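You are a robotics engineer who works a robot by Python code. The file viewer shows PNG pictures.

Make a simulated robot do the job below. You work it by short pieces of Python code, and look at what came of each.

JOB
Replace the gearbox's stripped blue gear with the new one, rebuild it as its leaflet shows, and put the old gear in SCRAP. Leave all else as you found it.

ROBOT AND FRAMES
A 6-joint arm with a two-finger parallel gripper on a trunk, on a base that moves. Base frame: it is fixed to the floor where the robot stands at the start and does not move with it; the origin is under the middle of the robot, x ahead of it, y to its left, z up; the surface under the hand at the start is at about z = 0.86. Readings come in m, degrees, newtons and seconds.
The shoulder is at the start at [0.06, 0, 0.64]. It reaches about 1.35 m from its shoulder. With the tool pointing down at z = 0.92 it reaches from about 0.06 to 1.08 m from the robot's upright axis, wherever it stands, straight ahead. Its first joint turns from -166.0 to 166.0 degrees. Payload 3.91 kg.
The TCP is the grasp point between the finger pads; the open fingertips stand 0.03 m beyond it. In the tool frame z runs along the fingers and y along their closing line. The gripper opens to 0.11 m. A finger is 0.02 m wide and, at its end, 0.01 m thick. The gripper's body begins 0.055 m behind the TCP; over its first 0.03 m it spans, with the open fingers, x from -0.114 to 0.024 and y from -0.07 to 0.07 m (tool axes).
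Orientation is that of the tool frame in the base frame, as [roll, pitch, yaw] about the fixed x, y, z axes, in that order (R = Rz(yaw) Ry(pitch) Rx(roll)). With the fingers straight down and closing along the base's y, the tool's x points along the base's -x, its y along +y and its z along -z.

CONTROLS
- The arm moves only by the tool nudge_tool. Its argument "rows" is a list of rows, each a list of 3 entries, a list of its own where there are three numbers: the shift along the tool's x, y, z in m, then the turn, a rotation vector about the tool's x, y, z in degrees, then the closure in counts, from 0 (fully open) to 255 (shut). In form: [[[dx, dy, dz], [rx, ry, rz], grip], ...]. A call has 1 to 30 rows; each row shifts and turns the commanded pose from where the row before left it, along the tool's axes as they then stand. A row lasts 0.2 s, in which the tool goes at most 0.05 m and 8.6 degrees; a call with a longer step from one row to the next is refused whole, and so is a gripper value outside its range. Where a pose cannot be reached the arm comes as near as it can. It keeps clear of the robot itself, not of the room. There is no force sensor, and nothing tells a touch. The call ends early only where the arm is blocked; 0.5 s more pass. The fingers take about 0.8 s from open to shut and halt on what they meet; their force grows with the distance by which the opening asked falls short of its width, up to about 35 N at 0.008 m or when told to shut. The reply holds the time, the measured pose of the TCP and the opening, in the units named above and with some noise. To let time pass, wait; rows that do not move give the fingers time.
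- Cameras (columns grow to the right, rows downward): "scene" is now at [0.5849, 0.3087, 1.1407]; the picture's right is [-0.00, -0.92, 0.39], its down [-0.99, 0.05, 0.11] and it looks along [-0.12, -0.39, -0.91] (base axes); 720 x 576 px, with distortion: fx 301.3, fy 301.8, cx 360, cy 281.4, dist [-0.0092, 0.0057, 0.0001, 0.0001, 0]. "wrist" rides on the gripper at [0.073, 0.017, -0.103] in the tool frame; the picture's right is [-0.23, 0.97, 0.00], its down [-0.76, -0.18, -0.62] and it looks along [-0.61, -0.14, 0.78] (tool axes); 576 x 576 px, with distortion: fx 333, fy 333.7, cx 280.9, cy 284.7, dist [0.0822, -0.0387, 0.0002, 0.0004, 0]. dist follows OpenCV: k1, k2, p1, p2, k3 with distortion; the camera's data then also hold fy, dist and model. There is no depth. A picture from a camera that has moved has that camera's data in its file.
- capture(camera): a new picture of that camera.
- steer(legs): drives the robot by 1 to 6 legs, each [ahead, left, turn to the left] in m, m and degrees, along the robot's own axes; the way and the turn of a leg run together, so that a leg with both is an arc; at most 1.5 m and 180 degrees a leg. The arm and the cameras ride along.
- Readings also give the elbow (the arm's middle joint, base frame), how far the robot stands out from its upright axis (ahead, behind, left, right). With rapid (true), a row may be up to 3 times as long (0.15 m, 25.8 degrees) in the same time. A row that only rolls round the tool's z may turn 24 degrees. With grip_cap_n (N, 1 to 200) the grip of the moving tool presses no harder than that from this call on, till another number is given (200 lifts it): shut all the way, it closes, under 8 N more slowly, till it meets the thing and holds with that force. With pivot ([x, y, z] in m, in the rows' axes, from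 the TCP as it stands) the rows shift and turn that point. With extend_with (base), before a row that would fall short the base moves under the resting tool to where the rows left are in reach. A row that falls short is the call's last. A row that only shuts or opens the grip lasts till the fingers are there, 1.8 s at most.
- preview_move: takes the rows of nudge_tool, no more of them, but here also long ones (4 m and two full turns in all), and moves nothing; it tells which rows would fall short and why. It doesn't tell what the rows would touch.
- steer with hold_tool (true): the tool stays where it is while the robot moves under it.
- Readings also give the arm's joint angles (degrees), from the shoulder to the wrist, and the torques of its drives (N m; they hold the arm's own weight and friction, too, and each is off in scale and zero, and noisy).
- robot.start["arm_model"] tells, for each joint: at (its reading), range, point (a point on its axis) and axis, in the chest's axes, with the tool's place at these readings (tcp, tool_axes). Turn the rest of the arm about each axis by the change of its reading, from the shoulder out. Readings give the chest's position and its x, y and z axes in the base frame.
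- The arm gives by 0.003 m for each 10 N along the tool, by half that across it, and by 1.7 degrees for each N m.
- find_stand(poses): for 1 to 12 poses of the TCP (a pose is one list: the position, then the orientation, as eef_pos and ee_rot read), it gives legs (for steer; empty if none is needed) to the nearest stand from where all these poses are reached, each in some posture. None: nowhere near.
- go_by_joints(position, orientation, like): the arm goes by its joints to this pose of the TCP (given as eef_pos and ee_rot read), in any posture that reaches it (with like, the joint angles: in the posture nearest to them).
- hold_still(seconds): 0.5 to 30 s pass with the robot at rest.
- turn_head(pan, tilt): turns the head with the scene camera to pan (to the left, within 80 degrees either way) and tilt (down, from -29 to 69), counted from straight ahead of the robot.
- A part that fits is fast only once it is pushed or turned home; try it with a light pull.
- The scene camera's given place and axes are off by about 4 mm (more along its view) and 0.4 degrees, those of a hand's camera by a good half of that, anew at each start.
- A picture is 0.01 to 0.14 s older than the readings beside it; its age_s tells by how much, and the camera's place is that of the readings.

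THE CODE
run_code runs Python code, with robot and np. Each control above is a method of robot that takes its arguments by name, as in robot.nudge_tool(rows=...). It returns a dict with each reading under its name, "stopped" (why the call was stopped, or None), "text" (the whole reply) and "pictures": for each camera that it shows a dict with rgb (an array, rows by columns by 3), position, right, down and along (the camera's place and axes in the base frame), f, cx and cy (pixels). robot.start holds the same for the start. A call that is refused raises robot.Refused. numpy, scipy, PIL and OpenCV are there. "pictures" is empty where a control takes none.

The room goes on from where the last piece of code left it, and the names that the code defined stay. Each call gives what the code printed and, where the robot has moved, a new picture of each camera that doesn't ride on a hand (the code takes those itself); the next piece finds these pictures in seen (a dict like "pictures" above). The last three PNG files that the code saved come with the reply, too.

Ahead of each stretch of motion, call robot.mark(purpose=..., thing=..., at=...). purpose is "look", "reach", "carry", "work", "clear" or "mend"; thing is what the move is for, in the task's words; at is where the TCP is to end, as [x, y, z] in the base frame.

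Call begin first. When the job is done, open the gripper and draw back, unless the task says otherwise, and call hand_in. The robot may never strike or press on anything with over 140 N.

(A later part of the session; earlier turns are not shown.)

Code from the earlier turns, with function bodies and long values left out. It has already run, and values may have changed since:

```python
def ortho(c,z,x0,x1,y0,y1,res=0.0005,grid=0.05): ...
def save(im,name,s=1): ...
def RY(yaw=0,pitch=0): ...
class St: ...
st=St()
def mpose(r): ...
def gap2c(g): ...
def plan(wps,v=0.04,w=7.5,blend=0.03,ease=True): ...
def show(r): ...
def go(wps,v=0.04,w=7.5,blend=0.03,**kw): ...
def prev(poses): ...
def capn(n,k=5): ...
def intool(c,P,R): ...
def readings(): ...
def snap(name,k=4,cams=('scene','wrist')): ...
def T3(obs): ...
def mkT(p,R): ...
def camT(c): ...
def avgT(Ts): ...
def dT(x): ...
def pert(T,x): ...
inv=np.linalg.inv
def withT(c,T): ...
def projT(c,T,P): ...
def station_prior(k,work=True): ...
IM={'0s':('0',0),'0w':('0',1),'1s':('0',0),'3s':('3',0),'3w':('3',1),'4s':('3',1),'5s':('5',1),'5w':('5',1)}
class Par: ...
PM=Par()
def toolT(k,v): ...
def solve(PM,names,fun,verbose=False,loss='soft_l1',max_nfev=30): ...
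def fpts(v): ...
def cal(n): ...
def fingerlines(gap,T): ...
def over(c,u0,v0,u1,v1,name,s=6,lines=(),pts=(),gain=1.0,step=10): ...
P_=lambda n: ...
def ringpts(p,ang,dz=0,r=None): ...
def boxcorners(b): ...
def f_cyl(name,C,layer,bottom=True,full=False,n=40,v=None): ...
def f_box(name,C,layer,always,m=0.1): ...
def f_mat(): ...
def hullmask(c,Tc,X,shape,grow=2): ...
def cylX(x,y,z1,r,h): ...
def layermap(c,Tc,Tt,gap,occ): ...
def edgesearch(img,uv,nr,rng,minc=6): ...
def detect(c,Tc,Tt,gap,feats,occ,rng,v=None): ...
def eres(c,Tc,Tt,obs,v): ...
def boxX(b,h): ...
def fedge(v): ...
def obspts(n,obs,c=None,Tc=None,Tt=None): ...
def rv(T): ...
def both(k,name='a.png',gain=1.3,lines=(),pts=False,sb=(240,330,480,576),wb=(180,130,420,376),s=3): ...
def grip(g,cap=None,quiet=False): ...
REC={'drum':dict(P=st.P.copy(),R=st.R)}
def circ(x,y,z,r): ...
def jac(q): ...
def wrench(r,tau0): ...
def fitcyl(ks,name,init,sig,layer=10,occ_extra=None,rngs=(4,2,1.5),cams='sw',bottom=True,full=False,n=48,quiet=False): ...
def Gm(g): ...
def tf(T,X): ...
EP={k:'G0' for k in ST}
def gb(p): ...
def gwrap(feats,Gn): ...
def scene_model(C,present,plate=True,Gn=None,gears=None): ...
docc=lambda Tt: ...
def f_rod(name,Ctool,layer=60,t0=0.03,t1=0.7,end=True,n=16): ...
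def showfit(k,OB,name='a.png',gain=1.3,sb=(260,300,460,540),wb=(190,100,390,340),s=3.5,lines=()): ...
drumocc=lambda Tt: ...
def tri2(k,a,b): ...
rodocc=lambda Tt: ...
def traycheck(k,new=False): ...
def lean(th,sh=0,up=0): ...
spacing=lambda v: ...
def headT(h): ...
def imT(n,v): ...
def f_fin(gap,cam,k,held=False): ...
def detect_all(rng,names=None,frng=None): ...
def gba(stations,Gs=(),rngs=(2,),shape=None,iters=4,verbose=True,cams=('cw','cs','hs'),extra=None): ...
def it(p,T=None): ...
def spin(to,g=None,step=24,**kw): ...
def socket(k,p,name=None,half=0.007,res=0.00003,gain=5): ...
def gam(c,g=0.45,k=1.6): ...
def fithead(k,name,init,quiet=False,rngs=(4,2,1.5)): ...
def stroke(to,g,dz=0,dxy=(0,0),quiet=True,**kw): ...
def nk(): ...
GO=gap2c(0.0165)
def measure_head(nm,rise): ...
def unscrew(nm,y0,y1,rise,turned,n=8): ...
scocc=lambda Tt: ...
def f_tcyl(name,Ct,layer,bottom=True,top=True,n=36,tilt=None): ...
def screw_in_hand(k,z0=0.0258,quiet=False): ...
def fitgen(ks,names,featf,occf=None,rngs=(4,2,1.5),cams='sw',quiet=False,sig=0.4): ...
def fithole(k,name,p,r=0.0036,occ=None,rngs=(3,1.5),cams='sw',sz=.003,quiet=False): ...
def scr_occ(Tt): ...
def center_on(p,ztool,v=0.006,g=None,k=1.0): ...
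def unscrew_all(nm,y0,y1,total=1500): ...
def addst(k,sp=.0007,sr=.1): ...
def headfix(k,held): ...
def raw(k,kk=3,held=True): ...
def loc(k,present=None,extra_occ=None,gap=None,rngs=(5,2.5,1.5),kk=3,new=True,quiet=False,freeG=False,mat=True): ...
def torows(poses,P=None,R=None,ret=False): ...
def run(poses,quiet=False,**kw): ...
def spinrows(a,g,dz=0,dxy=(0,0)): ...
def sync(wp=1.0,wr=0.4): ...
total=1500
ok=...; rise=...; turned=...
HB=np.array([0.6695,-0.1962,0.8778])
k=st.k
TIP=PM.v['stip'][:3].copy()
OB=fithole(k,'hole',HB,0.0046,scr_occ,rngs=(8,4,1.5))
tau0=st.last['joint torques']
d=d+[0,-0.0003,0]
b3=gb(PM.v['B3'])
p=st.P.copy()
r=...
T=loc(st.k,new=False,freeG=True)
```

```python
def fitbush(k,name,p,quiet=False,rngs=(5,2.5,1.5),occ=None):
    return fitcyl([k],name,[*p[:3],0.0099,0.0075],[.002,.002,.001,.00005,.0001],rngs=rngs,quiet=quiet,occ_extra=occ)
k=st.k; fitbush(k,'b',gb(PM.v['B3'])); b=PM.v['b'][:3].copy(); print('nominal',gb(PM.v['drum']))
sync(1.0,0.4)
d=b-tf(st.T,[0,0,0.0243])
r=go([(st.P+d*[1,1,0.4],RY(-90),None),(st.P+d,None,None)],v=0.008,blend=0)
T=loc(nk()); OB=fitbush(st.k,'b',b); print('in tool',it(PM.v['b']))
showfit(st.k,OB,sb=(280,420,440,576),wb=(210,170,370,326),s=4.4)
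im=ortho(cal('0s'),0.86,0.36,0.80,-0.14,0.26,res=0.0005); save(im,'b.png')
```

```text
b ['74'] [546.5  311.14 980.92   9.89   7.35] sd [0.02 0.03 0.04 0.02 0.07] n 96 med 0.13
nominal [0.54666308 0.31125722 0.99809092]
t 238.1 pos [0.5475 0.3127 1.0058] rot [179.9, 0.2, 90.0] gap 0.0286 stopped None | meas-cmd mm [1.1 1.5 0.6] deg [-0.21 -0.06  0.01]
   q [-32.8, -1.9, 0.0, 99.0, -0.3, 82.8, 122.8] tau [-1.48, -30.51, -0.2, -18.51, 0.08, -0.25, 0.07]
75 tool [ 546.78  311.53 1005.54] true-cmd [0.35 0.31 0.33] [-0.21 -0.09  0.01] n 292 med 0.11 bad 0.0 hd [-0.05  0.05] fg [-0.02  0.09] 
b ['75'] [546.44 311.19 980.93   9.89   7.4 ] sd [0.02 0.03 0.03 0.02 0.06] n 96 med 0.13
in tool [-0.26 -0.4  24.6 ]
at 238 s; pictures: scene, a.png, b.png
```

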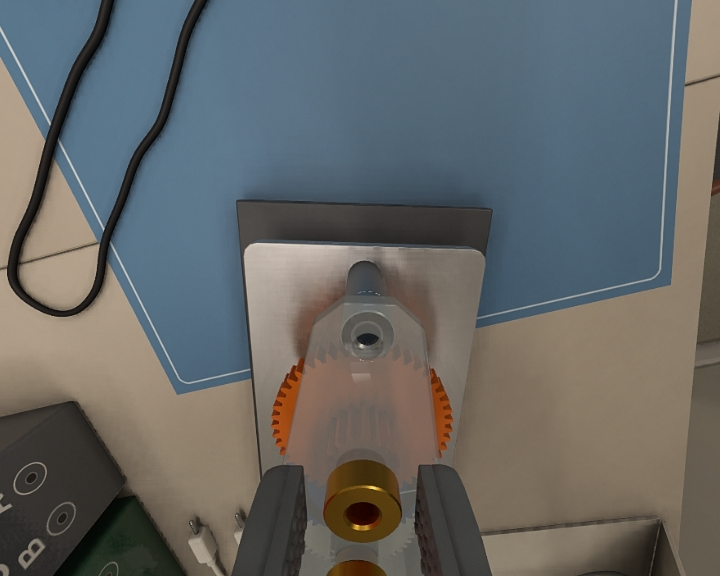

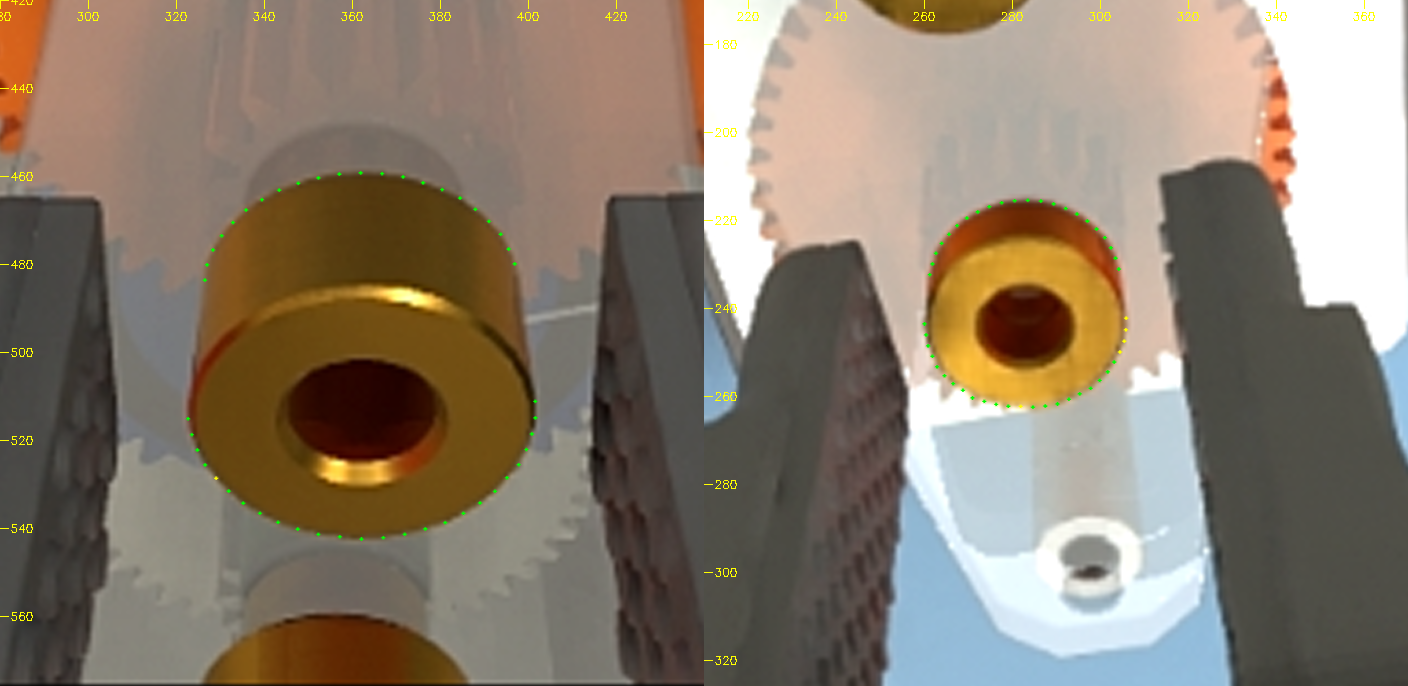

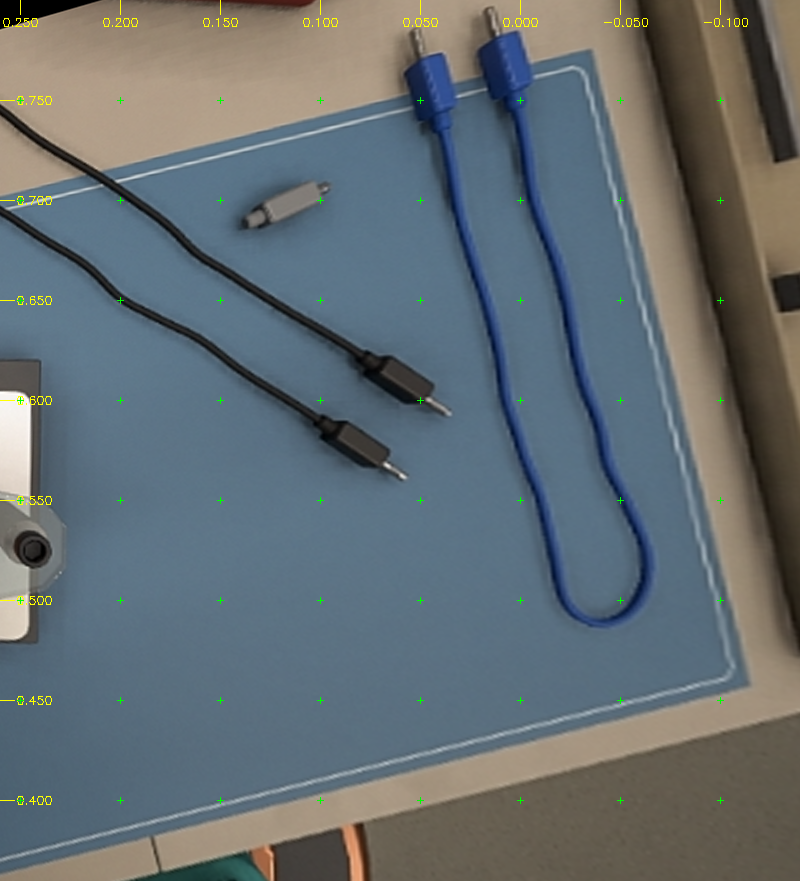

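```python
SPOT={'B3':np.array([0.515,0.065]),'B2':np.array([0.515,0.10]),'B1':np.array([0.515,0.135]),'green':np.array([0.555,0.15]),'orange':np.array([0.442,0.14]),'old':np.array([0.452,0.05])}
robot.mark(purpose='carry',thing='bush of the output shaft',at=[*SPOT['B3'],0.90])
r=run([(st.P+[-0.0002,0,-0.0002],st.R,st.g+4),(st.P+[-0.0002,0,-0.0002],st.R,255)])
tau0=r['joint torques']
r=go([(st.P+[0,0,0.008],None,None),(st.P+[0,0,0.03],None,None)],v=[0.004,0.012],blend=0); print(wrench(r,tau0))
bocc=lambda Tt:[(tf(Tt,cylX(0,0,0.040,0.0105,0.017)),50)]
T=loc(nk(),extra_occ=bocc,freeG=True)
def bush_in_hand(k,z0=0.0244,quiet=False):
    PM.add('bh',[0,0,z0,0.0099,0.0075],[.002,.001,.002,.00005,.0001])
    OB=fitgen([k],['bh'],lambda C,Tt,c: f_tcyl('bh',tf(inv(Tt),C),70,n=48),quiet=quiet); return OB
OB=bush_in_hand(st.k)
h=PM.v['bh']; L=[tf(T,circ(h[0],h[1],h[2]+z,r_)) for z,r_ in [(0.014,0.007)]]
showfit(st.k,OB,sb=(280,340,440,560),wb=(210,130,370,300),s=4.4,lines=L)
```

```text
t 238.9 pos [0.5467 0.3118 1.0054] rot [180.0, 0.3, 90.0] gap 0.0185 stopped None | meas-cmd mm [0.5 0.6 0.4] deg [-0.31  0.04  0.01]
   q [-32.8, -1.9, 0.0, 99.1, -0.3, 82.8, 122.9] tau [-1.59, -30.13, -0.17, -18.08, 0.0, -0.3, 0.05]
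t 240.4 pos [0.5454 0.3118 1.0351] rot [179.9, 0.3, 90.0] gap 0.0185 stopped None | meas-cmd mm [-0.8  0.6  0.1] deg [-0.31 -0.06  0.01]
   q [-32.8, -2.0, 0.0, 96.0, -0.3, 85.9, 122.9] tau [-0.5, -29.59, 0.26, -18.32, 0.19, -0.16, -0.02]
[ 1.71 -0.91  0.47  0.26  0.55  0.07]
76 tool [ 545.74  311.27 1034.85] true-cmd [-0.48  0.05 -0.16] [-0.26 -0.07  0.02] n 379 med 0.09 bad 0.01 hd [-0.02  0.05] fg [-0.1   0.05] G [ -3.83  -1.9  -26.25]
bh ['76'] [-0.06 -0.06 23.91  9.85  7.58] sd [0.03 0.04 0.04 0.03 0.07] n 55 med 0.18
at 240 s; pictures: scene, a.png
```

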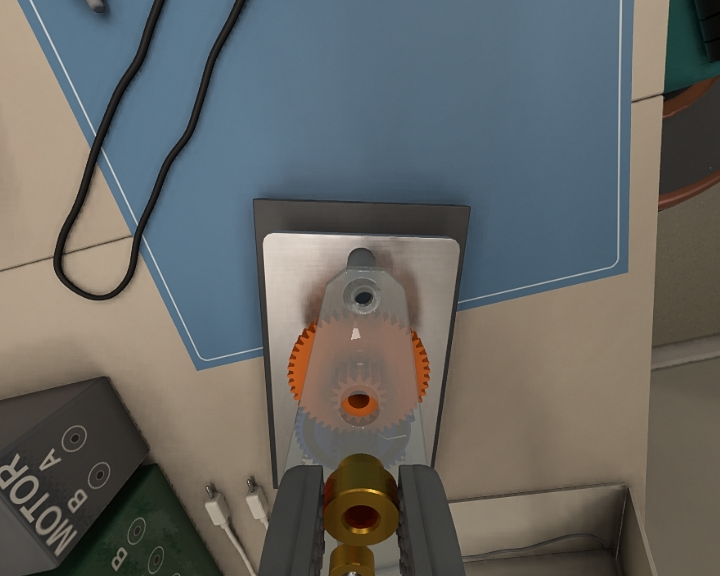

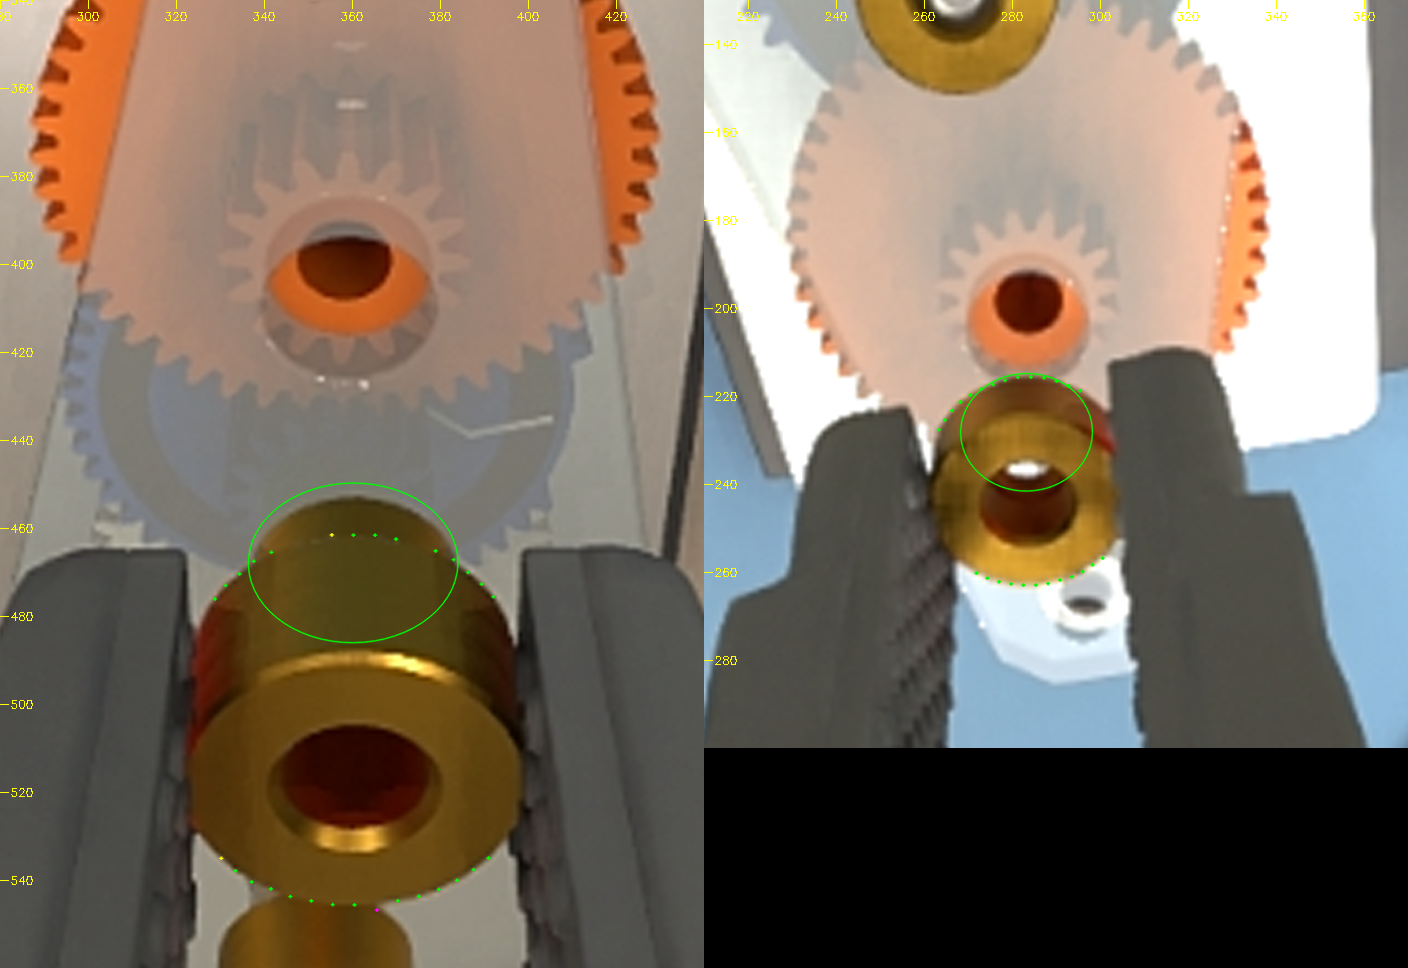

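```python
ZT=0.8595
def place(name,zbot,yaw=-90,via=None,over=0.0003,gopen=None,occ=None,v=0.045):
    "carry the held thing to its spot on the mat, set it down lightly and open"
    x,y=SPOT[name]; z=ZT+zbot; p=st.P.copy()
    wps=(via or [])+[([x,y+0.01,max(z+0.08,0.96)],RY(yaw),None),([x,y,z+0.03],None,None),([x,y,z+0.007],None,None)]
    r=go(wps,v=[v]*(len(wps)-2)+[0.03,0.014],blend=[0.04]*(len(wps)-3)+[0.03,0.01],quiet=True); tau0=r['joint torques']
    T=loc(nk(),extra_occ=occ,rngs=(6,3,1.5)); sync(1.0,0.3)
    r=go([([st.P[0],st.P[1],z-over],RY(yaw),None)],v=0.003); w=wrench(r,tau0); print('touch',w[:3])
    return w
sync(1.0,0.4)
w=place('B3',0.0372,via=[([0.54,0.20,1.035],None,None)],occ=bocc)
T=loc(nk(),extra_occ=bocc); both(st.k,sb=(280,400,440,576),wb=(210,150,370,326),s=4.4)
```

```text
77 tool [515.21  65.25 903.48] true-cmd [ 0.23  0.24 -0.25] [0.19 0.01 0.02] n 57 med 0.13 bad 0.07 hd [-0.04 -0.03] fg [0.18 0.28] 
t 244.6 pos [0.5144 0.0658 0.8966] rot [-180.0, -0.3, 90.0] gap 0.0185 stopped None | meas-cmd mm [-0.8  0.5  0.2] deg [ 0.34 -0.03 -0.01]
   q [-8.1, -11.9, 0.0, 120.1, 0.2, 71.7, 98.1] tau [-1.33, -17.33, 0.03, -17.91, 0.09, -0.05, 0.07]
touch [-2.41 -0.65  0.09]
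78 tool [514.82  65.09 896.63] true-cmd [-0.39 -0.17  0.24] [ 0.26 -0.03  0.02] n 52 med 0.11 bad 0.04 hd [-0.07  0.01] fg [-0.29  0.37]
at 245 s; pictures: scene, a.png
```

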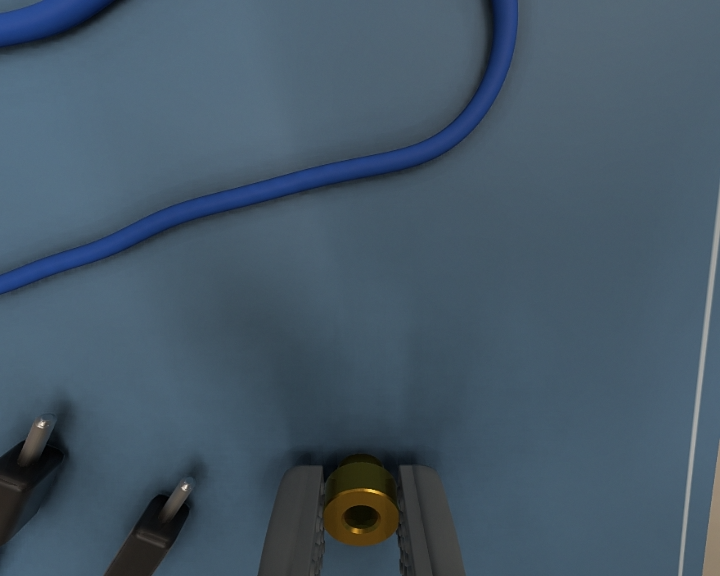

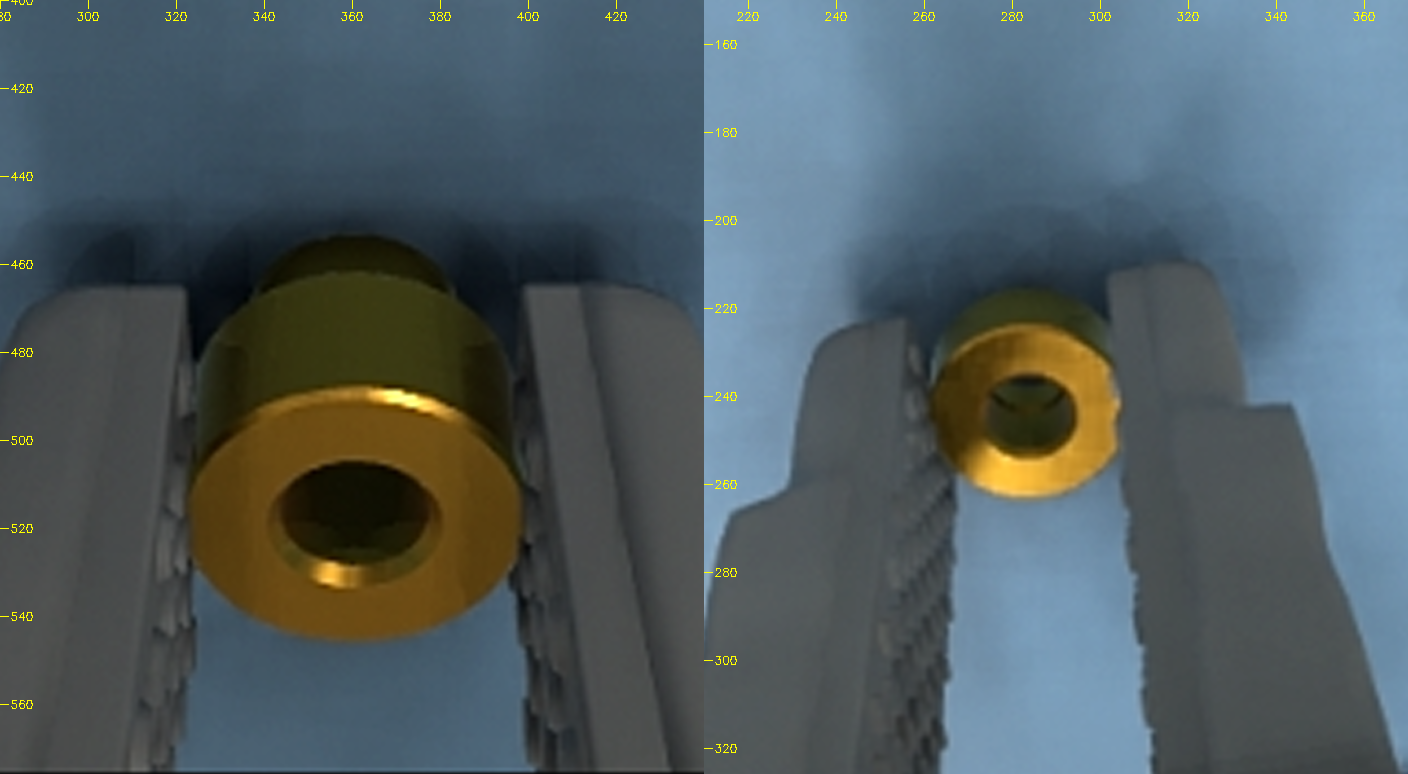

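```python
GB=gap2c(0.029)
robot.mark(purpose='clear',thing='bush of the output shaft',at=list(st.P+[0,0,0.06]))
r=grip(GB,quiet=True); REC['B3spot']=dict(P=st.P.copy(),R=st.R)
T=raw(nk(),held=False); bush_in_hand(st.k)
def reach_gb(p,ztool,name,g,yaw=-90,hover=0.014,first=True):
    "from the mat up and over to a part on the gearbox"
    q=st.P.copy(); z=p[2]+ztool
    robot.mark(purpose='reach',thing=name,at=[float(p[0]),float(p[1]),float(z)])
    r=go([(q+[0,0,0.03],None,None),([q[0]+0.005,min(q[1]+0.02,0.15),1.0],None,None),([p[0]-0.003,0.22,1.045],RY(yaw),g),([p[0],p[1],1.045],None,None),([p[0],p[1],z+hover],None,None)],v=[0.025,0.045,0.045,0.04,0.014],blend=[0.015,0.03,0.03,0.015],quiet=True); st.yaw=yaw
    return loc(nk(),freeG=True,rngs=(6,3,1.5))
b=gb(PM.v['B2']); T=reach_gb(b,0.0243,'middle bush',GB)
fitbush(st.k,'b',gb(PM.v['B2'])); b=PM.v['b'][:3].copy(); print('nominal',gb(PM.v['B2']))
sync(1.0,0.4); d=b-tf(st.T,[0,0,0.0243])
r=go([(st.P+d*[1,1,0.4],RY(-90),None),(st.P+d,None,None)],v=0.008,blend=0)
T=loc(nk()); OB=fitbush(st.k,'b',b); print('in tool',it(PM.v['b']))
showfit(st.k,OB,sb=(280,420,440,576),wb=(210,170,370,326),s=4.4)
```

```text
bh ['79'] [-0.15  0.16 24.08  9.84  7.52] sd [0.03 0.02 0.03 0.03 0.06] n 90 med 0.16
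80 tool [ 547.33  350.57 1019.06] true-cmd [-0.81 -0.47  0.08] [ 0.14  0.02 -0.01] n 288 med 0.1 bad 0.0 hd [-0.04  0.05] fg [-0.03 -0.03] G [ -3.86  -1.82 -26.04]
b ['80'] [547.73 351.09 980.75   9.9    7.36] sd [0.02 0.03 0.04 0.02 0.07] n 96 med 0.1
nominal [0.54807326 0.35117709 0.98069169]
t 249.7 pos [0.549  0.3513 1.0057] rot [-179.9, -0.2, 90.0] gap 0.0286 stopped None | meas-cmd mm [1.3 0.2 0.6] deg [ 0.18  0.06 -0.01]
   q [-35.8, 0.3, 0.0, 96.6, 0.1, 82.9, 125.8] tau [-0.77, -33.08, -0.1, -18.1, 0.18, -0.3, 0.07]
81 tool [ 548.23  351.39 1005.44] true-cmd [0.51 0.31 0.38] [0.11 0.03 0.01] n 255 med 0.1 bad 0.0 hd [-0.03  0.04] fg [-0.05 -0.04] 
b ['81'] [547.69 350.98 980.91   9.89   7.39] sd [0.02 0.03 0.03 0.02 0.06] n 96 med 0.1
in tool [-0.47 -0.51 24.52]
at 250 s; pictures: scene, a.png
```

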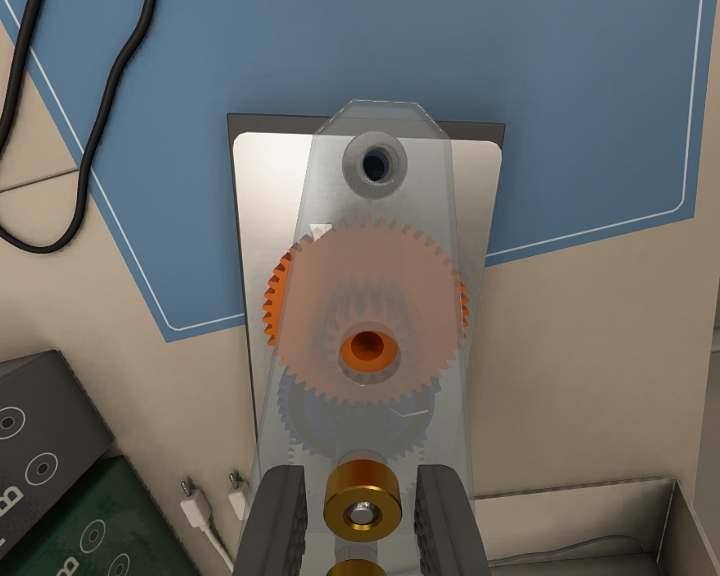

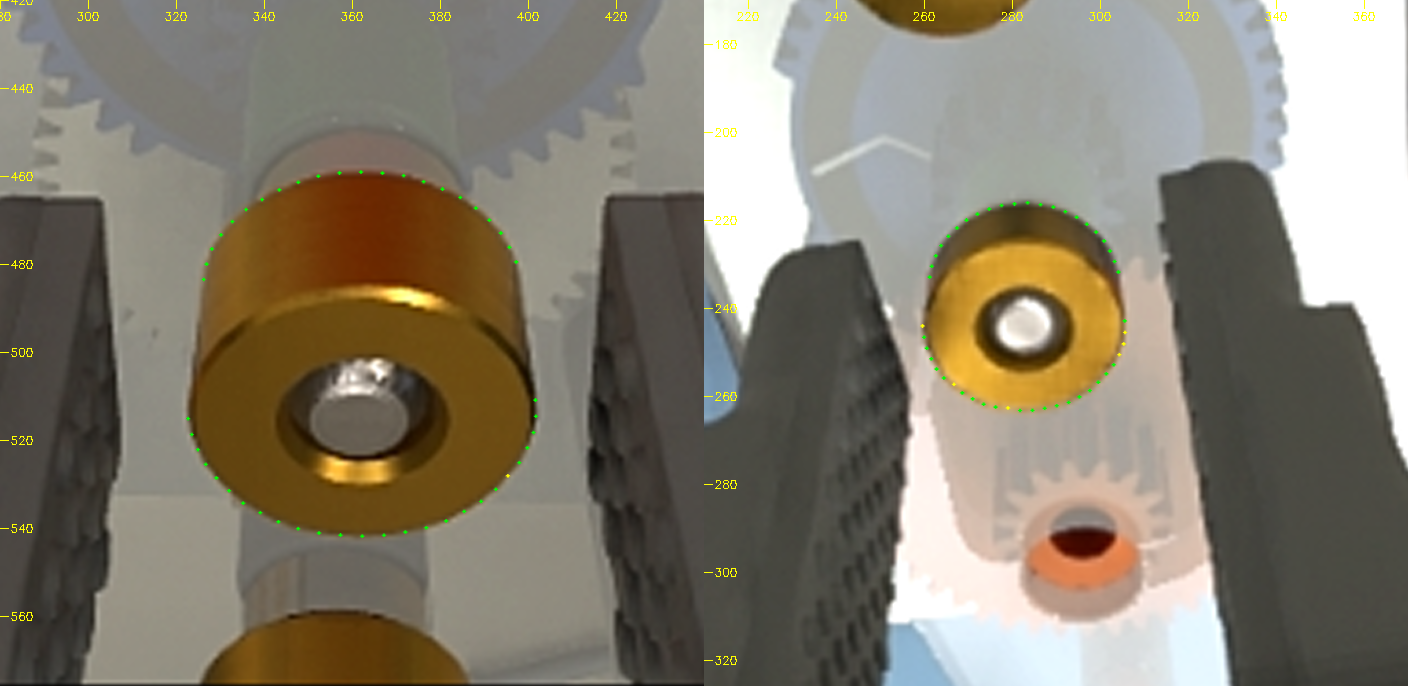

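```python
robot.mark(purpose='carry',thing='middle bush',at=[*SPOT['B2'],0.897])
dd=(PM.v['b'][:3]-tf(st.T,[0,0,0.0243]))*0.7
r=run([(st.P+dd,st.R,st.g+4),(st.P+dd,st.R,255)]); tau0=r['joint torques']
r=go([(st.P+[0,0,0.014],None,None),(st.P+[0,0,0.03],None,None)],v=[0.004,0.012],blend=0); print(wrench(r,tau0))
T=loc(nk(),extra_occ=bocc,freeG=True); OB=bush_in_hand(st.k)
s2=gb(PM.v['B2']); L=[circ(s2[0],s2[1],0.9808,0.0025)]
showfit(st.k,OB,sb=(280,340,440,560),wb=(210,130,370,300),s=4.4,lines=L)
```

```text
t 250.4 pos [0.5488 0.3512 1.0053] rot [-179.8, -0.2, 90.0] gap 0.0183 stopped None | meas-cmd mm [1.5 0.4 0.4] deg [ 0.18  0.16 -0.  ]
   q [-35.8, 0.4, 0.0, 96.6, 0.1, 83.0, 125.8] tau [-1.23, -33.01, -0.23, -17.52, 0.03, -0.18, 0.0]
t 252.1 pos [0.5475 0.3527 1.0358] rot [-179.8, -0.2, 90.0] gap 0.0183 stopped None | meas-cmd mm [0.2 1.9 0.9] deg [ 0.18  0.16 -0.  ]
   q [-35.8, 0.3, 0.0, 93.5, 0.1, 86.1, 125.8] tau [-0.68, -32.6, -0.13, -18.29, 0.2, -0.15, -0.05]
[1.81 0.31 1.22 0.06 0.48 0.05]
82 tool [ 547.75  351.34 1035.14] true-cmd [0.41 0.58 0.28] [ 0.05  0.1  -0.  ] n 355 med 0.1 bad 0.01 hd [-0.03  0.04] fg [-0.08  0.16] G [ -3.82  -1.83 -25.86]
bh ['82'] [-0.36 -0.04 24.    9.85  7.5 ] sd [0.04 0.04 0.04 0.03 0.07] n 53 med 0.15
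at 252 s; pictures: scene, a.png
```

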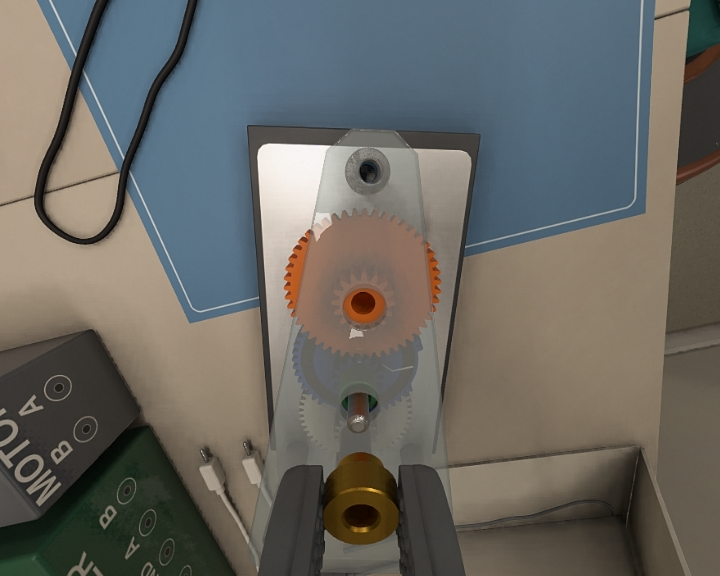

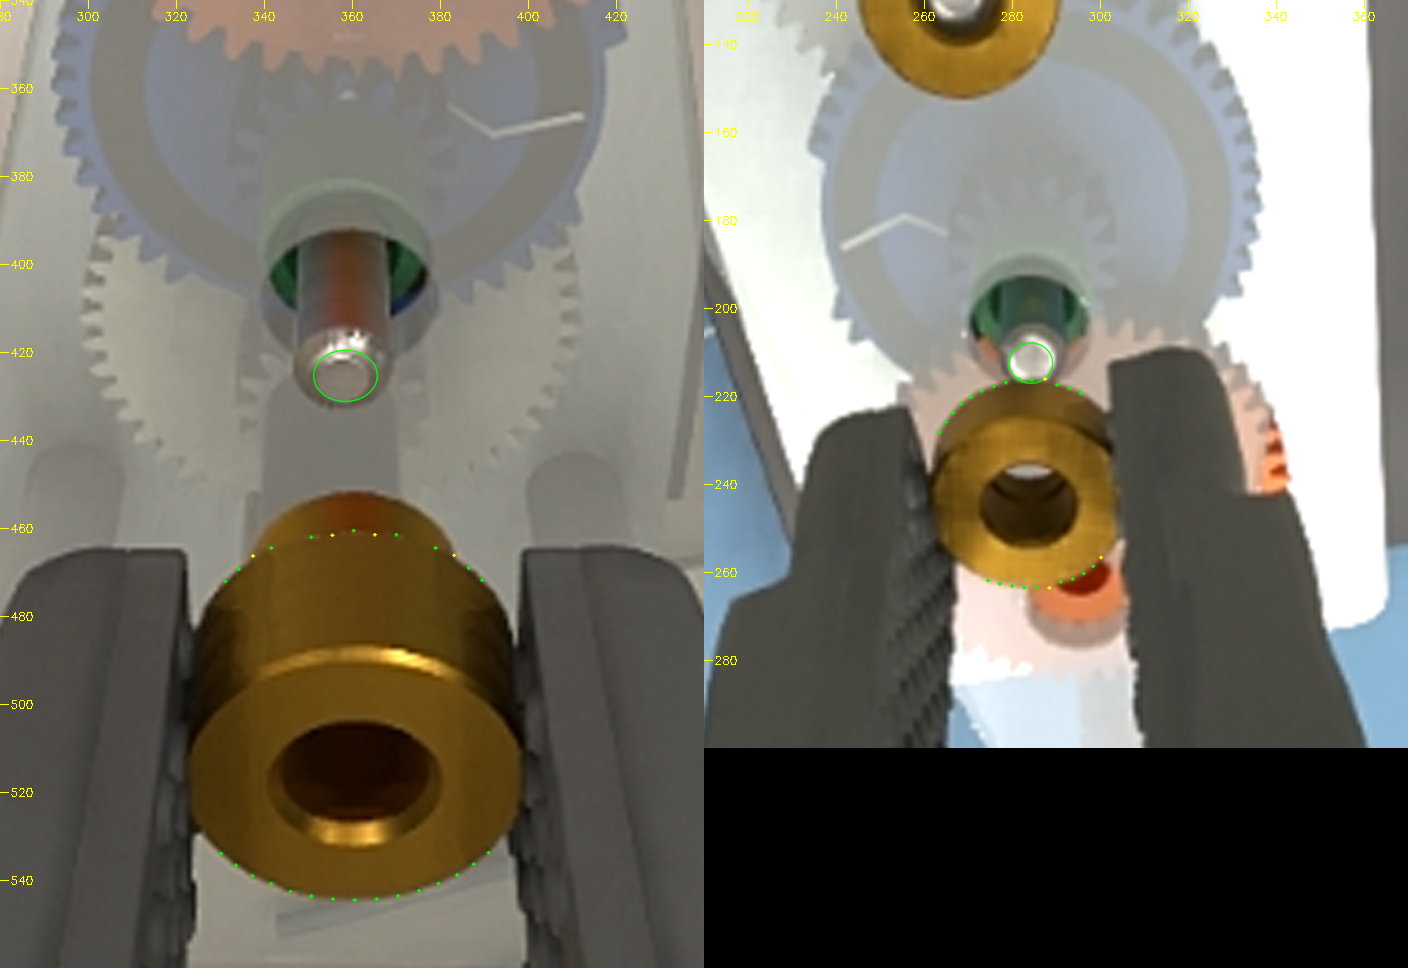

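```python
sync(1.0,0.3)
w=place('B2',0.0373,via=[([0.54,0.21,1.035],None,None)],occ=bocc)
robot.mark(purpose='clear',thing='middle bush',at=list(st.P+[0,0,0.06]))
r=grip(GB,quiet=True); REC['B2spot']=dict(P=st.P.copy(),R=st.R)
T=raw(nk(),held=False); bush_in_hand(st.k)
b=gb(PM.v['B1']); T=reach_gb(b,0.0243,'third bush',GB)
fitbush(st.k,'b',gb(PM.v['B1'])); b=PM.v['b'][:3].copy(); print('nominal',gb(PM.v['B1']))
sync(1.0,0.4); d=b-tf(st.T,[0,0,0.0243])
r=go([(st.P+d*[.8,.8,0.4],RY(-90),None),(st.P+d*[.8,.8,1],None,None)],v=0.008,blend=0)
T=loc(nk()); OB=fitbush(st.k,'b',b); print('in tool',it(PM.v['b']))
showfit(st.k,OB,sb=(280,420,440,576),wb=(210,170,370,326),s=4.4)
```

```text
83 tool [514.96 100.09 904.24] true-cmd [-0.07  0.08  0.4 ] [ 0.01 -0.22  0.01] n 49 med 0.24 bad 0.04 hd [-0.01  0.  ] fg [0.1  0.44] 
t 256.3 pos [0.5148 0.1008 0.8967] rot [179.8, 0.0, 90.1] gap 0.0183 stopped None | meas-cmd mm [-0.2  0.7  0.2] deg [-0.03 -0.21  0.09]
   q [-12.4, -11.3, 0.0, 119.6, 0.1, 71.5, 102.4] tau [-0.49, -15.44, 0.16, -16.35, 0.04, -0.2, 0.05]
touch [-0.21 -1.87 -2.79]
bh ['84'] [-0.54  0.26 22.87  9.83  7.54] sd [0.03 0.02 0.03 0.02 0.06] n 94 med 0.17
85 tool [ 550.18  390.99 1019.07] true-cmd [ 0.64 -0.34 -0.03] [ 0.06 -0.15  0.01] n 232 med 0.1 bad 0.01 hd [-0.04  0.02] fg [-0.02  0.11] G [ -3.8   -2.08 -26.19]
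b ['85'] [549.65 390.84 980.83   9.88   7.38] sd [0.02 0.03 0.04 0.02 0.07] n 96 med 0.11
nominal [0.54956531 0.39104307 0.98077816]
t 261.5 pos [0.5496 0.3922 1.0046] rot [179.9, 0.0, 90.1] gap 0.0283 stopped None | meas-cmd mm [-0.1  1.4 -0.6] deg [ 0.04 -0.14  0.09]
   q [-38.7, 2.6, 0.0, 94.0, 0.0, 83.0, 128.7] tau [-1.63, -36.97, 0.05, -18.37, 0.09, -0.23, 0.09]
86 tool [ 549.24  390.87 1005.28] true-cmd [-0.44  0.07  0.11] [ 0.09 -0.15  0.01] n 198 med 0.09 bad 0.01 hd [-0.04  0.03] fg [-0.05  0.11] 
b ['86'] [549.71 390.92 980.93   9.89   7.41] sd [0.02 0.03 0.03 0.02 0.06] n 96 med 0.14
in tool [ 0.03  0.42 24.35]
at 261 s; pictures: scene, a.png
```

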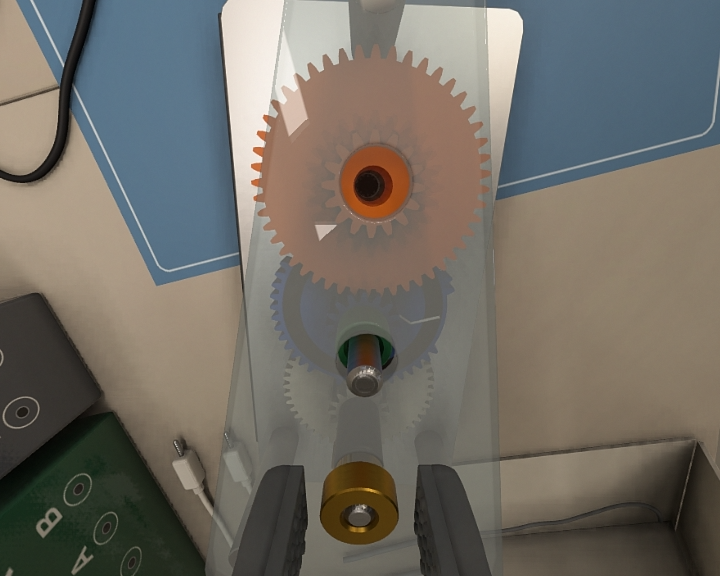

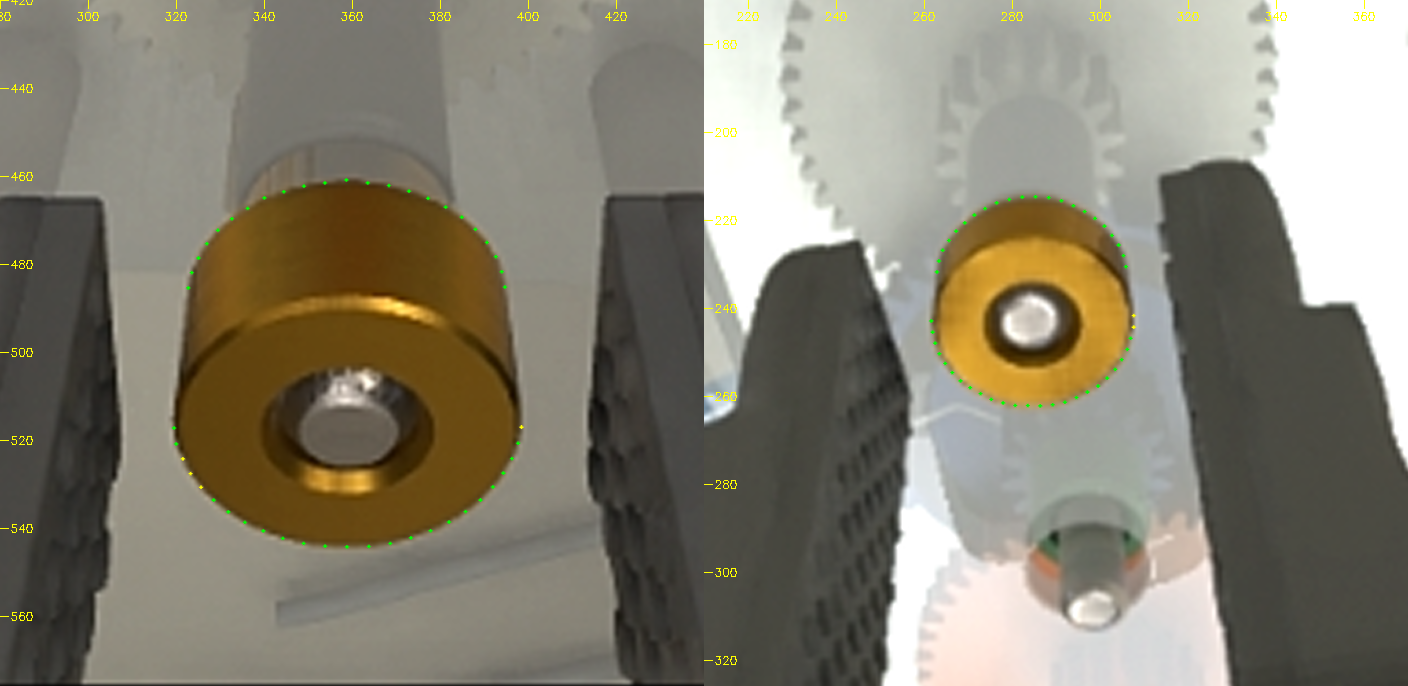

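```python
robot.mark(purpose='carry',thing='third bush',at=[*SPOT['B1'],0.897])
dd=(PM.v['b'][:3]-tf(st.T,[0,0,0.0243]))*0.7
r=run([(st.P+dd,st.R,st.g+4),(st.P+dd,st.R,255)]); tau0=r['joint torques']
r=go([(st.P+[0,0,0.014],None,None),(st.P+[0,0,0.03],None,None)],v=[0.004,0.012],blend=0); print(wrench(r,tau0))
T=loc(nk(),extra_occ=bocc,freeG=True); OB=bush_in_hand(st.k); KP=st.k
s1=gb(PM.v['B1']); L=[circ(s1[0],s1[1],0.9808,0.0025)]
showfit(st.k,OB,sb=(280,340,440,560),wb=(210,130,370,300),s=4.4,lines=L)
```

```text
t 262.2 pos [0.5507 0.3916 1.0052] rot [179.9, 0.1, 90.1] gap 0.0185 stopped None | meas-cmd mm [0.7 0.8 0. ] deg [-0.06 -0.14  0.09]
   q [-38.7, 2.7, 0.0, 94.0, 0.0, 83.1, 128.7] tau [-1.56, -35.98, -0.2, -18.13, -0.05, -0.29, 0.08]
t 263.9 pos [0.5513 0.3914 1.0352] rot [179.9, 0.1, 90.1] gap 0.0185 stopped None | meas-cmd mm [1.3 0.6 0. ] deg [-0.06 -0.14  0.09]
   q [-38.7, 2.7, 0.0, 90.9, -0.1, 86.2, 128.7] tau [-1.34, -35.78, -0.33, -18.51, 0.08, -0.14, 0.07]
[ 0.73  0.23  0.75 -0.04  0.33  0.01]
87 tool [ 550.02  390.57 1034.57] true-cmd [ 0.02 -0.25 -0.6 ] [ 0.1  -0.13  0.01] n 294 med 0.09 bad 0.02 hd [-0.04  0.03] fg [-0.06  0.05] G [ -3.8   -2.08 -26.  ]
bh ['87'] [ 0.07 -0.06 23.85  9.85  7.53] sd [0.04 0.04 0.04 0.03 0.07] n 52 med 0.18
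at 264 s; pictures: scene, a.png
```

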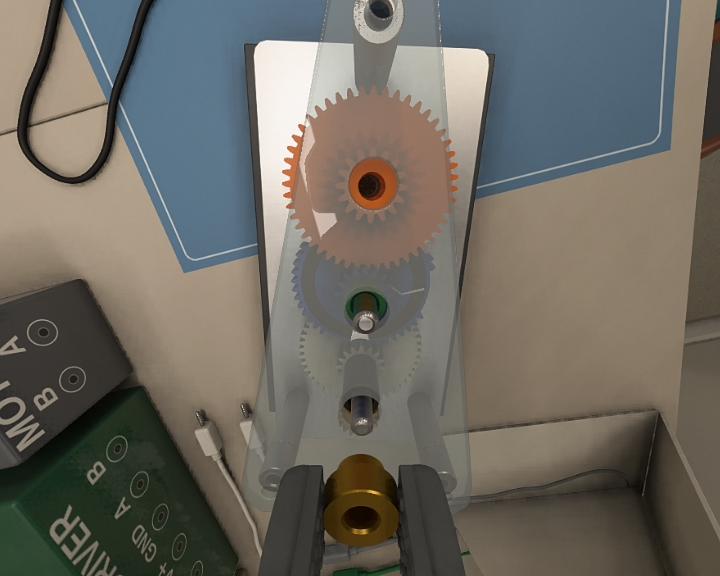

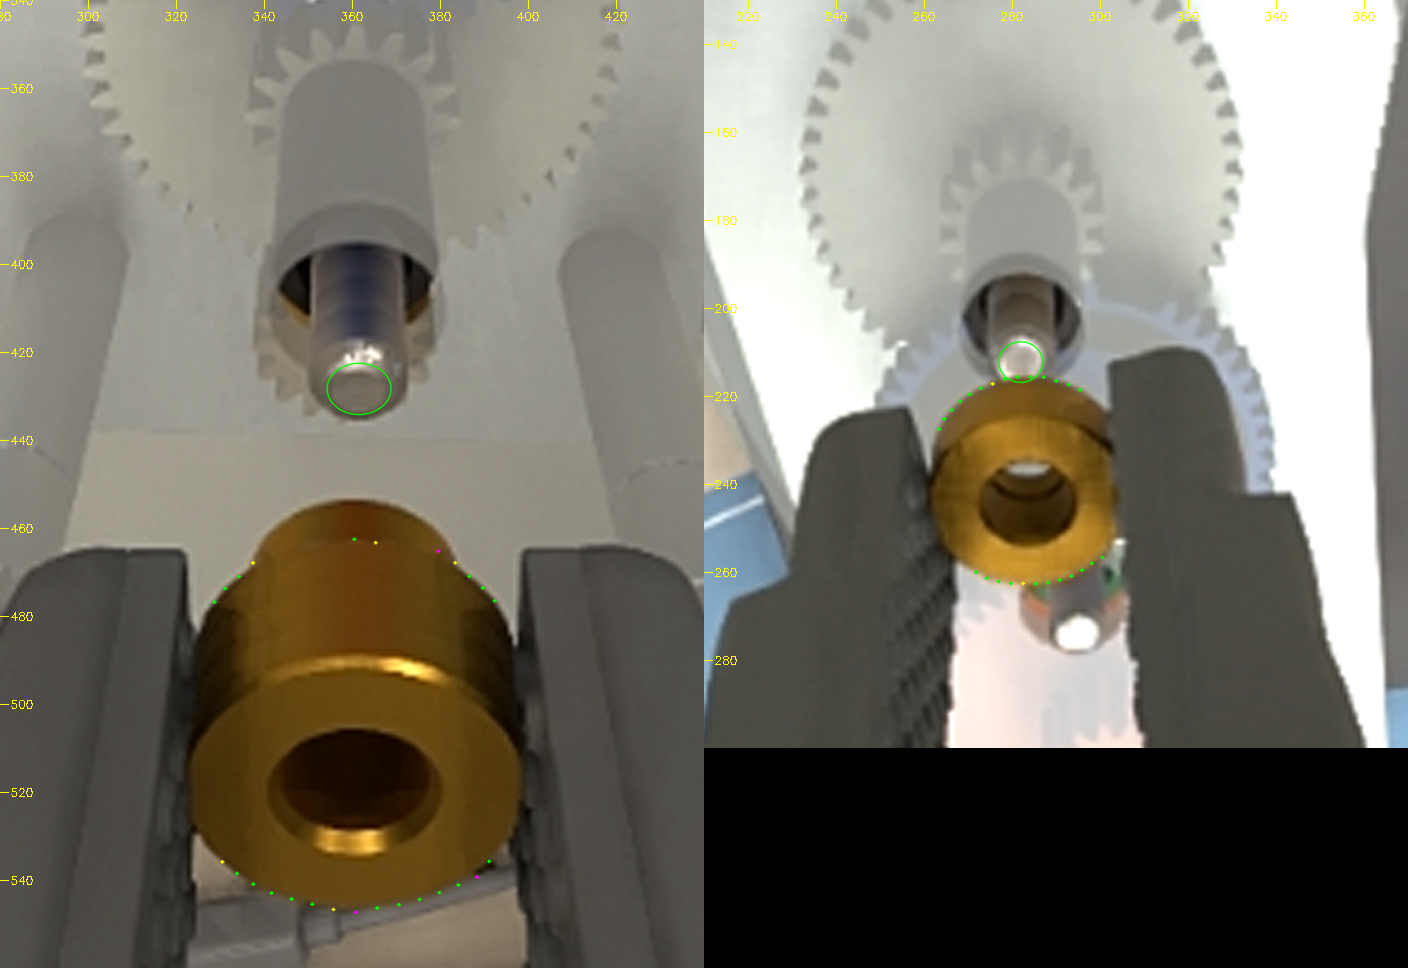

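```python
sync(1.0,0.3); ZT=0.860
w=place('B1',0.0372,via=[([0.54,0.20,1.04],None,None),([0.52,0.14,1.01],None,None)],occ=bocc)
robot.mark(purpose='clear',thing='third bush',at=list(st.P+[0,0,0.06]))
r=grip(GB,quiet=True); REC['B1spot']=dict(P=st.P.copy(),R=st.R)
T=raw(nk(),held=False); bush_in_hand(st.k)
def orthoG(n,z,x0=0.49,x1=0.615,y0=0.245,y1=0.465,res=0.0002,gain=1.3,Gn=None,Tx=None):
    "top view in the gearbox's own frame"
    c=cal(n); G=Gm(PM.v[Gn or EP[IM[n][0]]]) if Tx is None else Tx
    c2=withT(c,inv(G)@camT(c)); c2['rgb']=np.clip(c['rgb']*gain,0,255).astype(np.uint8)
    return ortho(c2,z,x0,x1,y0,y1,res=res,grid=0.02)
save(np.vstack([orthoG(KP+'s',0.9728),orthoG('3s',0.9728)]),'a.png')
save(np.vstack([orthoG(KP+'w',0.9728,gain=1.0),orthoG('0w',0.9728,gain=1.0)]),'b.png')
```

```text
88 tool [514.66 134.55 905.47] true-cmd [-0.32 -0.48  1.23] [ 0.02  0.02 -0.03] n 49 med 0.2 bad 0.08 hd [ 0.08 -0.  ] fg [-0.12  0.34] 
t 268.2 pos [0.5144 0.1358 0.897 ] rot [180.0, -0.1, 89.9] gap 0.0185 stopped None | meas-cmd mm [-0.3  1.3  0.1] deg [ 0.11 -0.01 -0.11]
   q [-16.6, -10.4, 0.0, 118.7, -0.1, 71.6, 106.6] tau [-0.7, -18.23, -0.33, -17.63, 0.09, -0.29, 0.18]
touch [ 0.06 -1.42  0.22]
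bh ['89'] [-0.29  0.15 24.02  9.83  7.56] sd [0.03 0.02 0.04 0.03 0.06] n 90 med 0.17
at 269 s; pictures: scene, a.png, b.png
```

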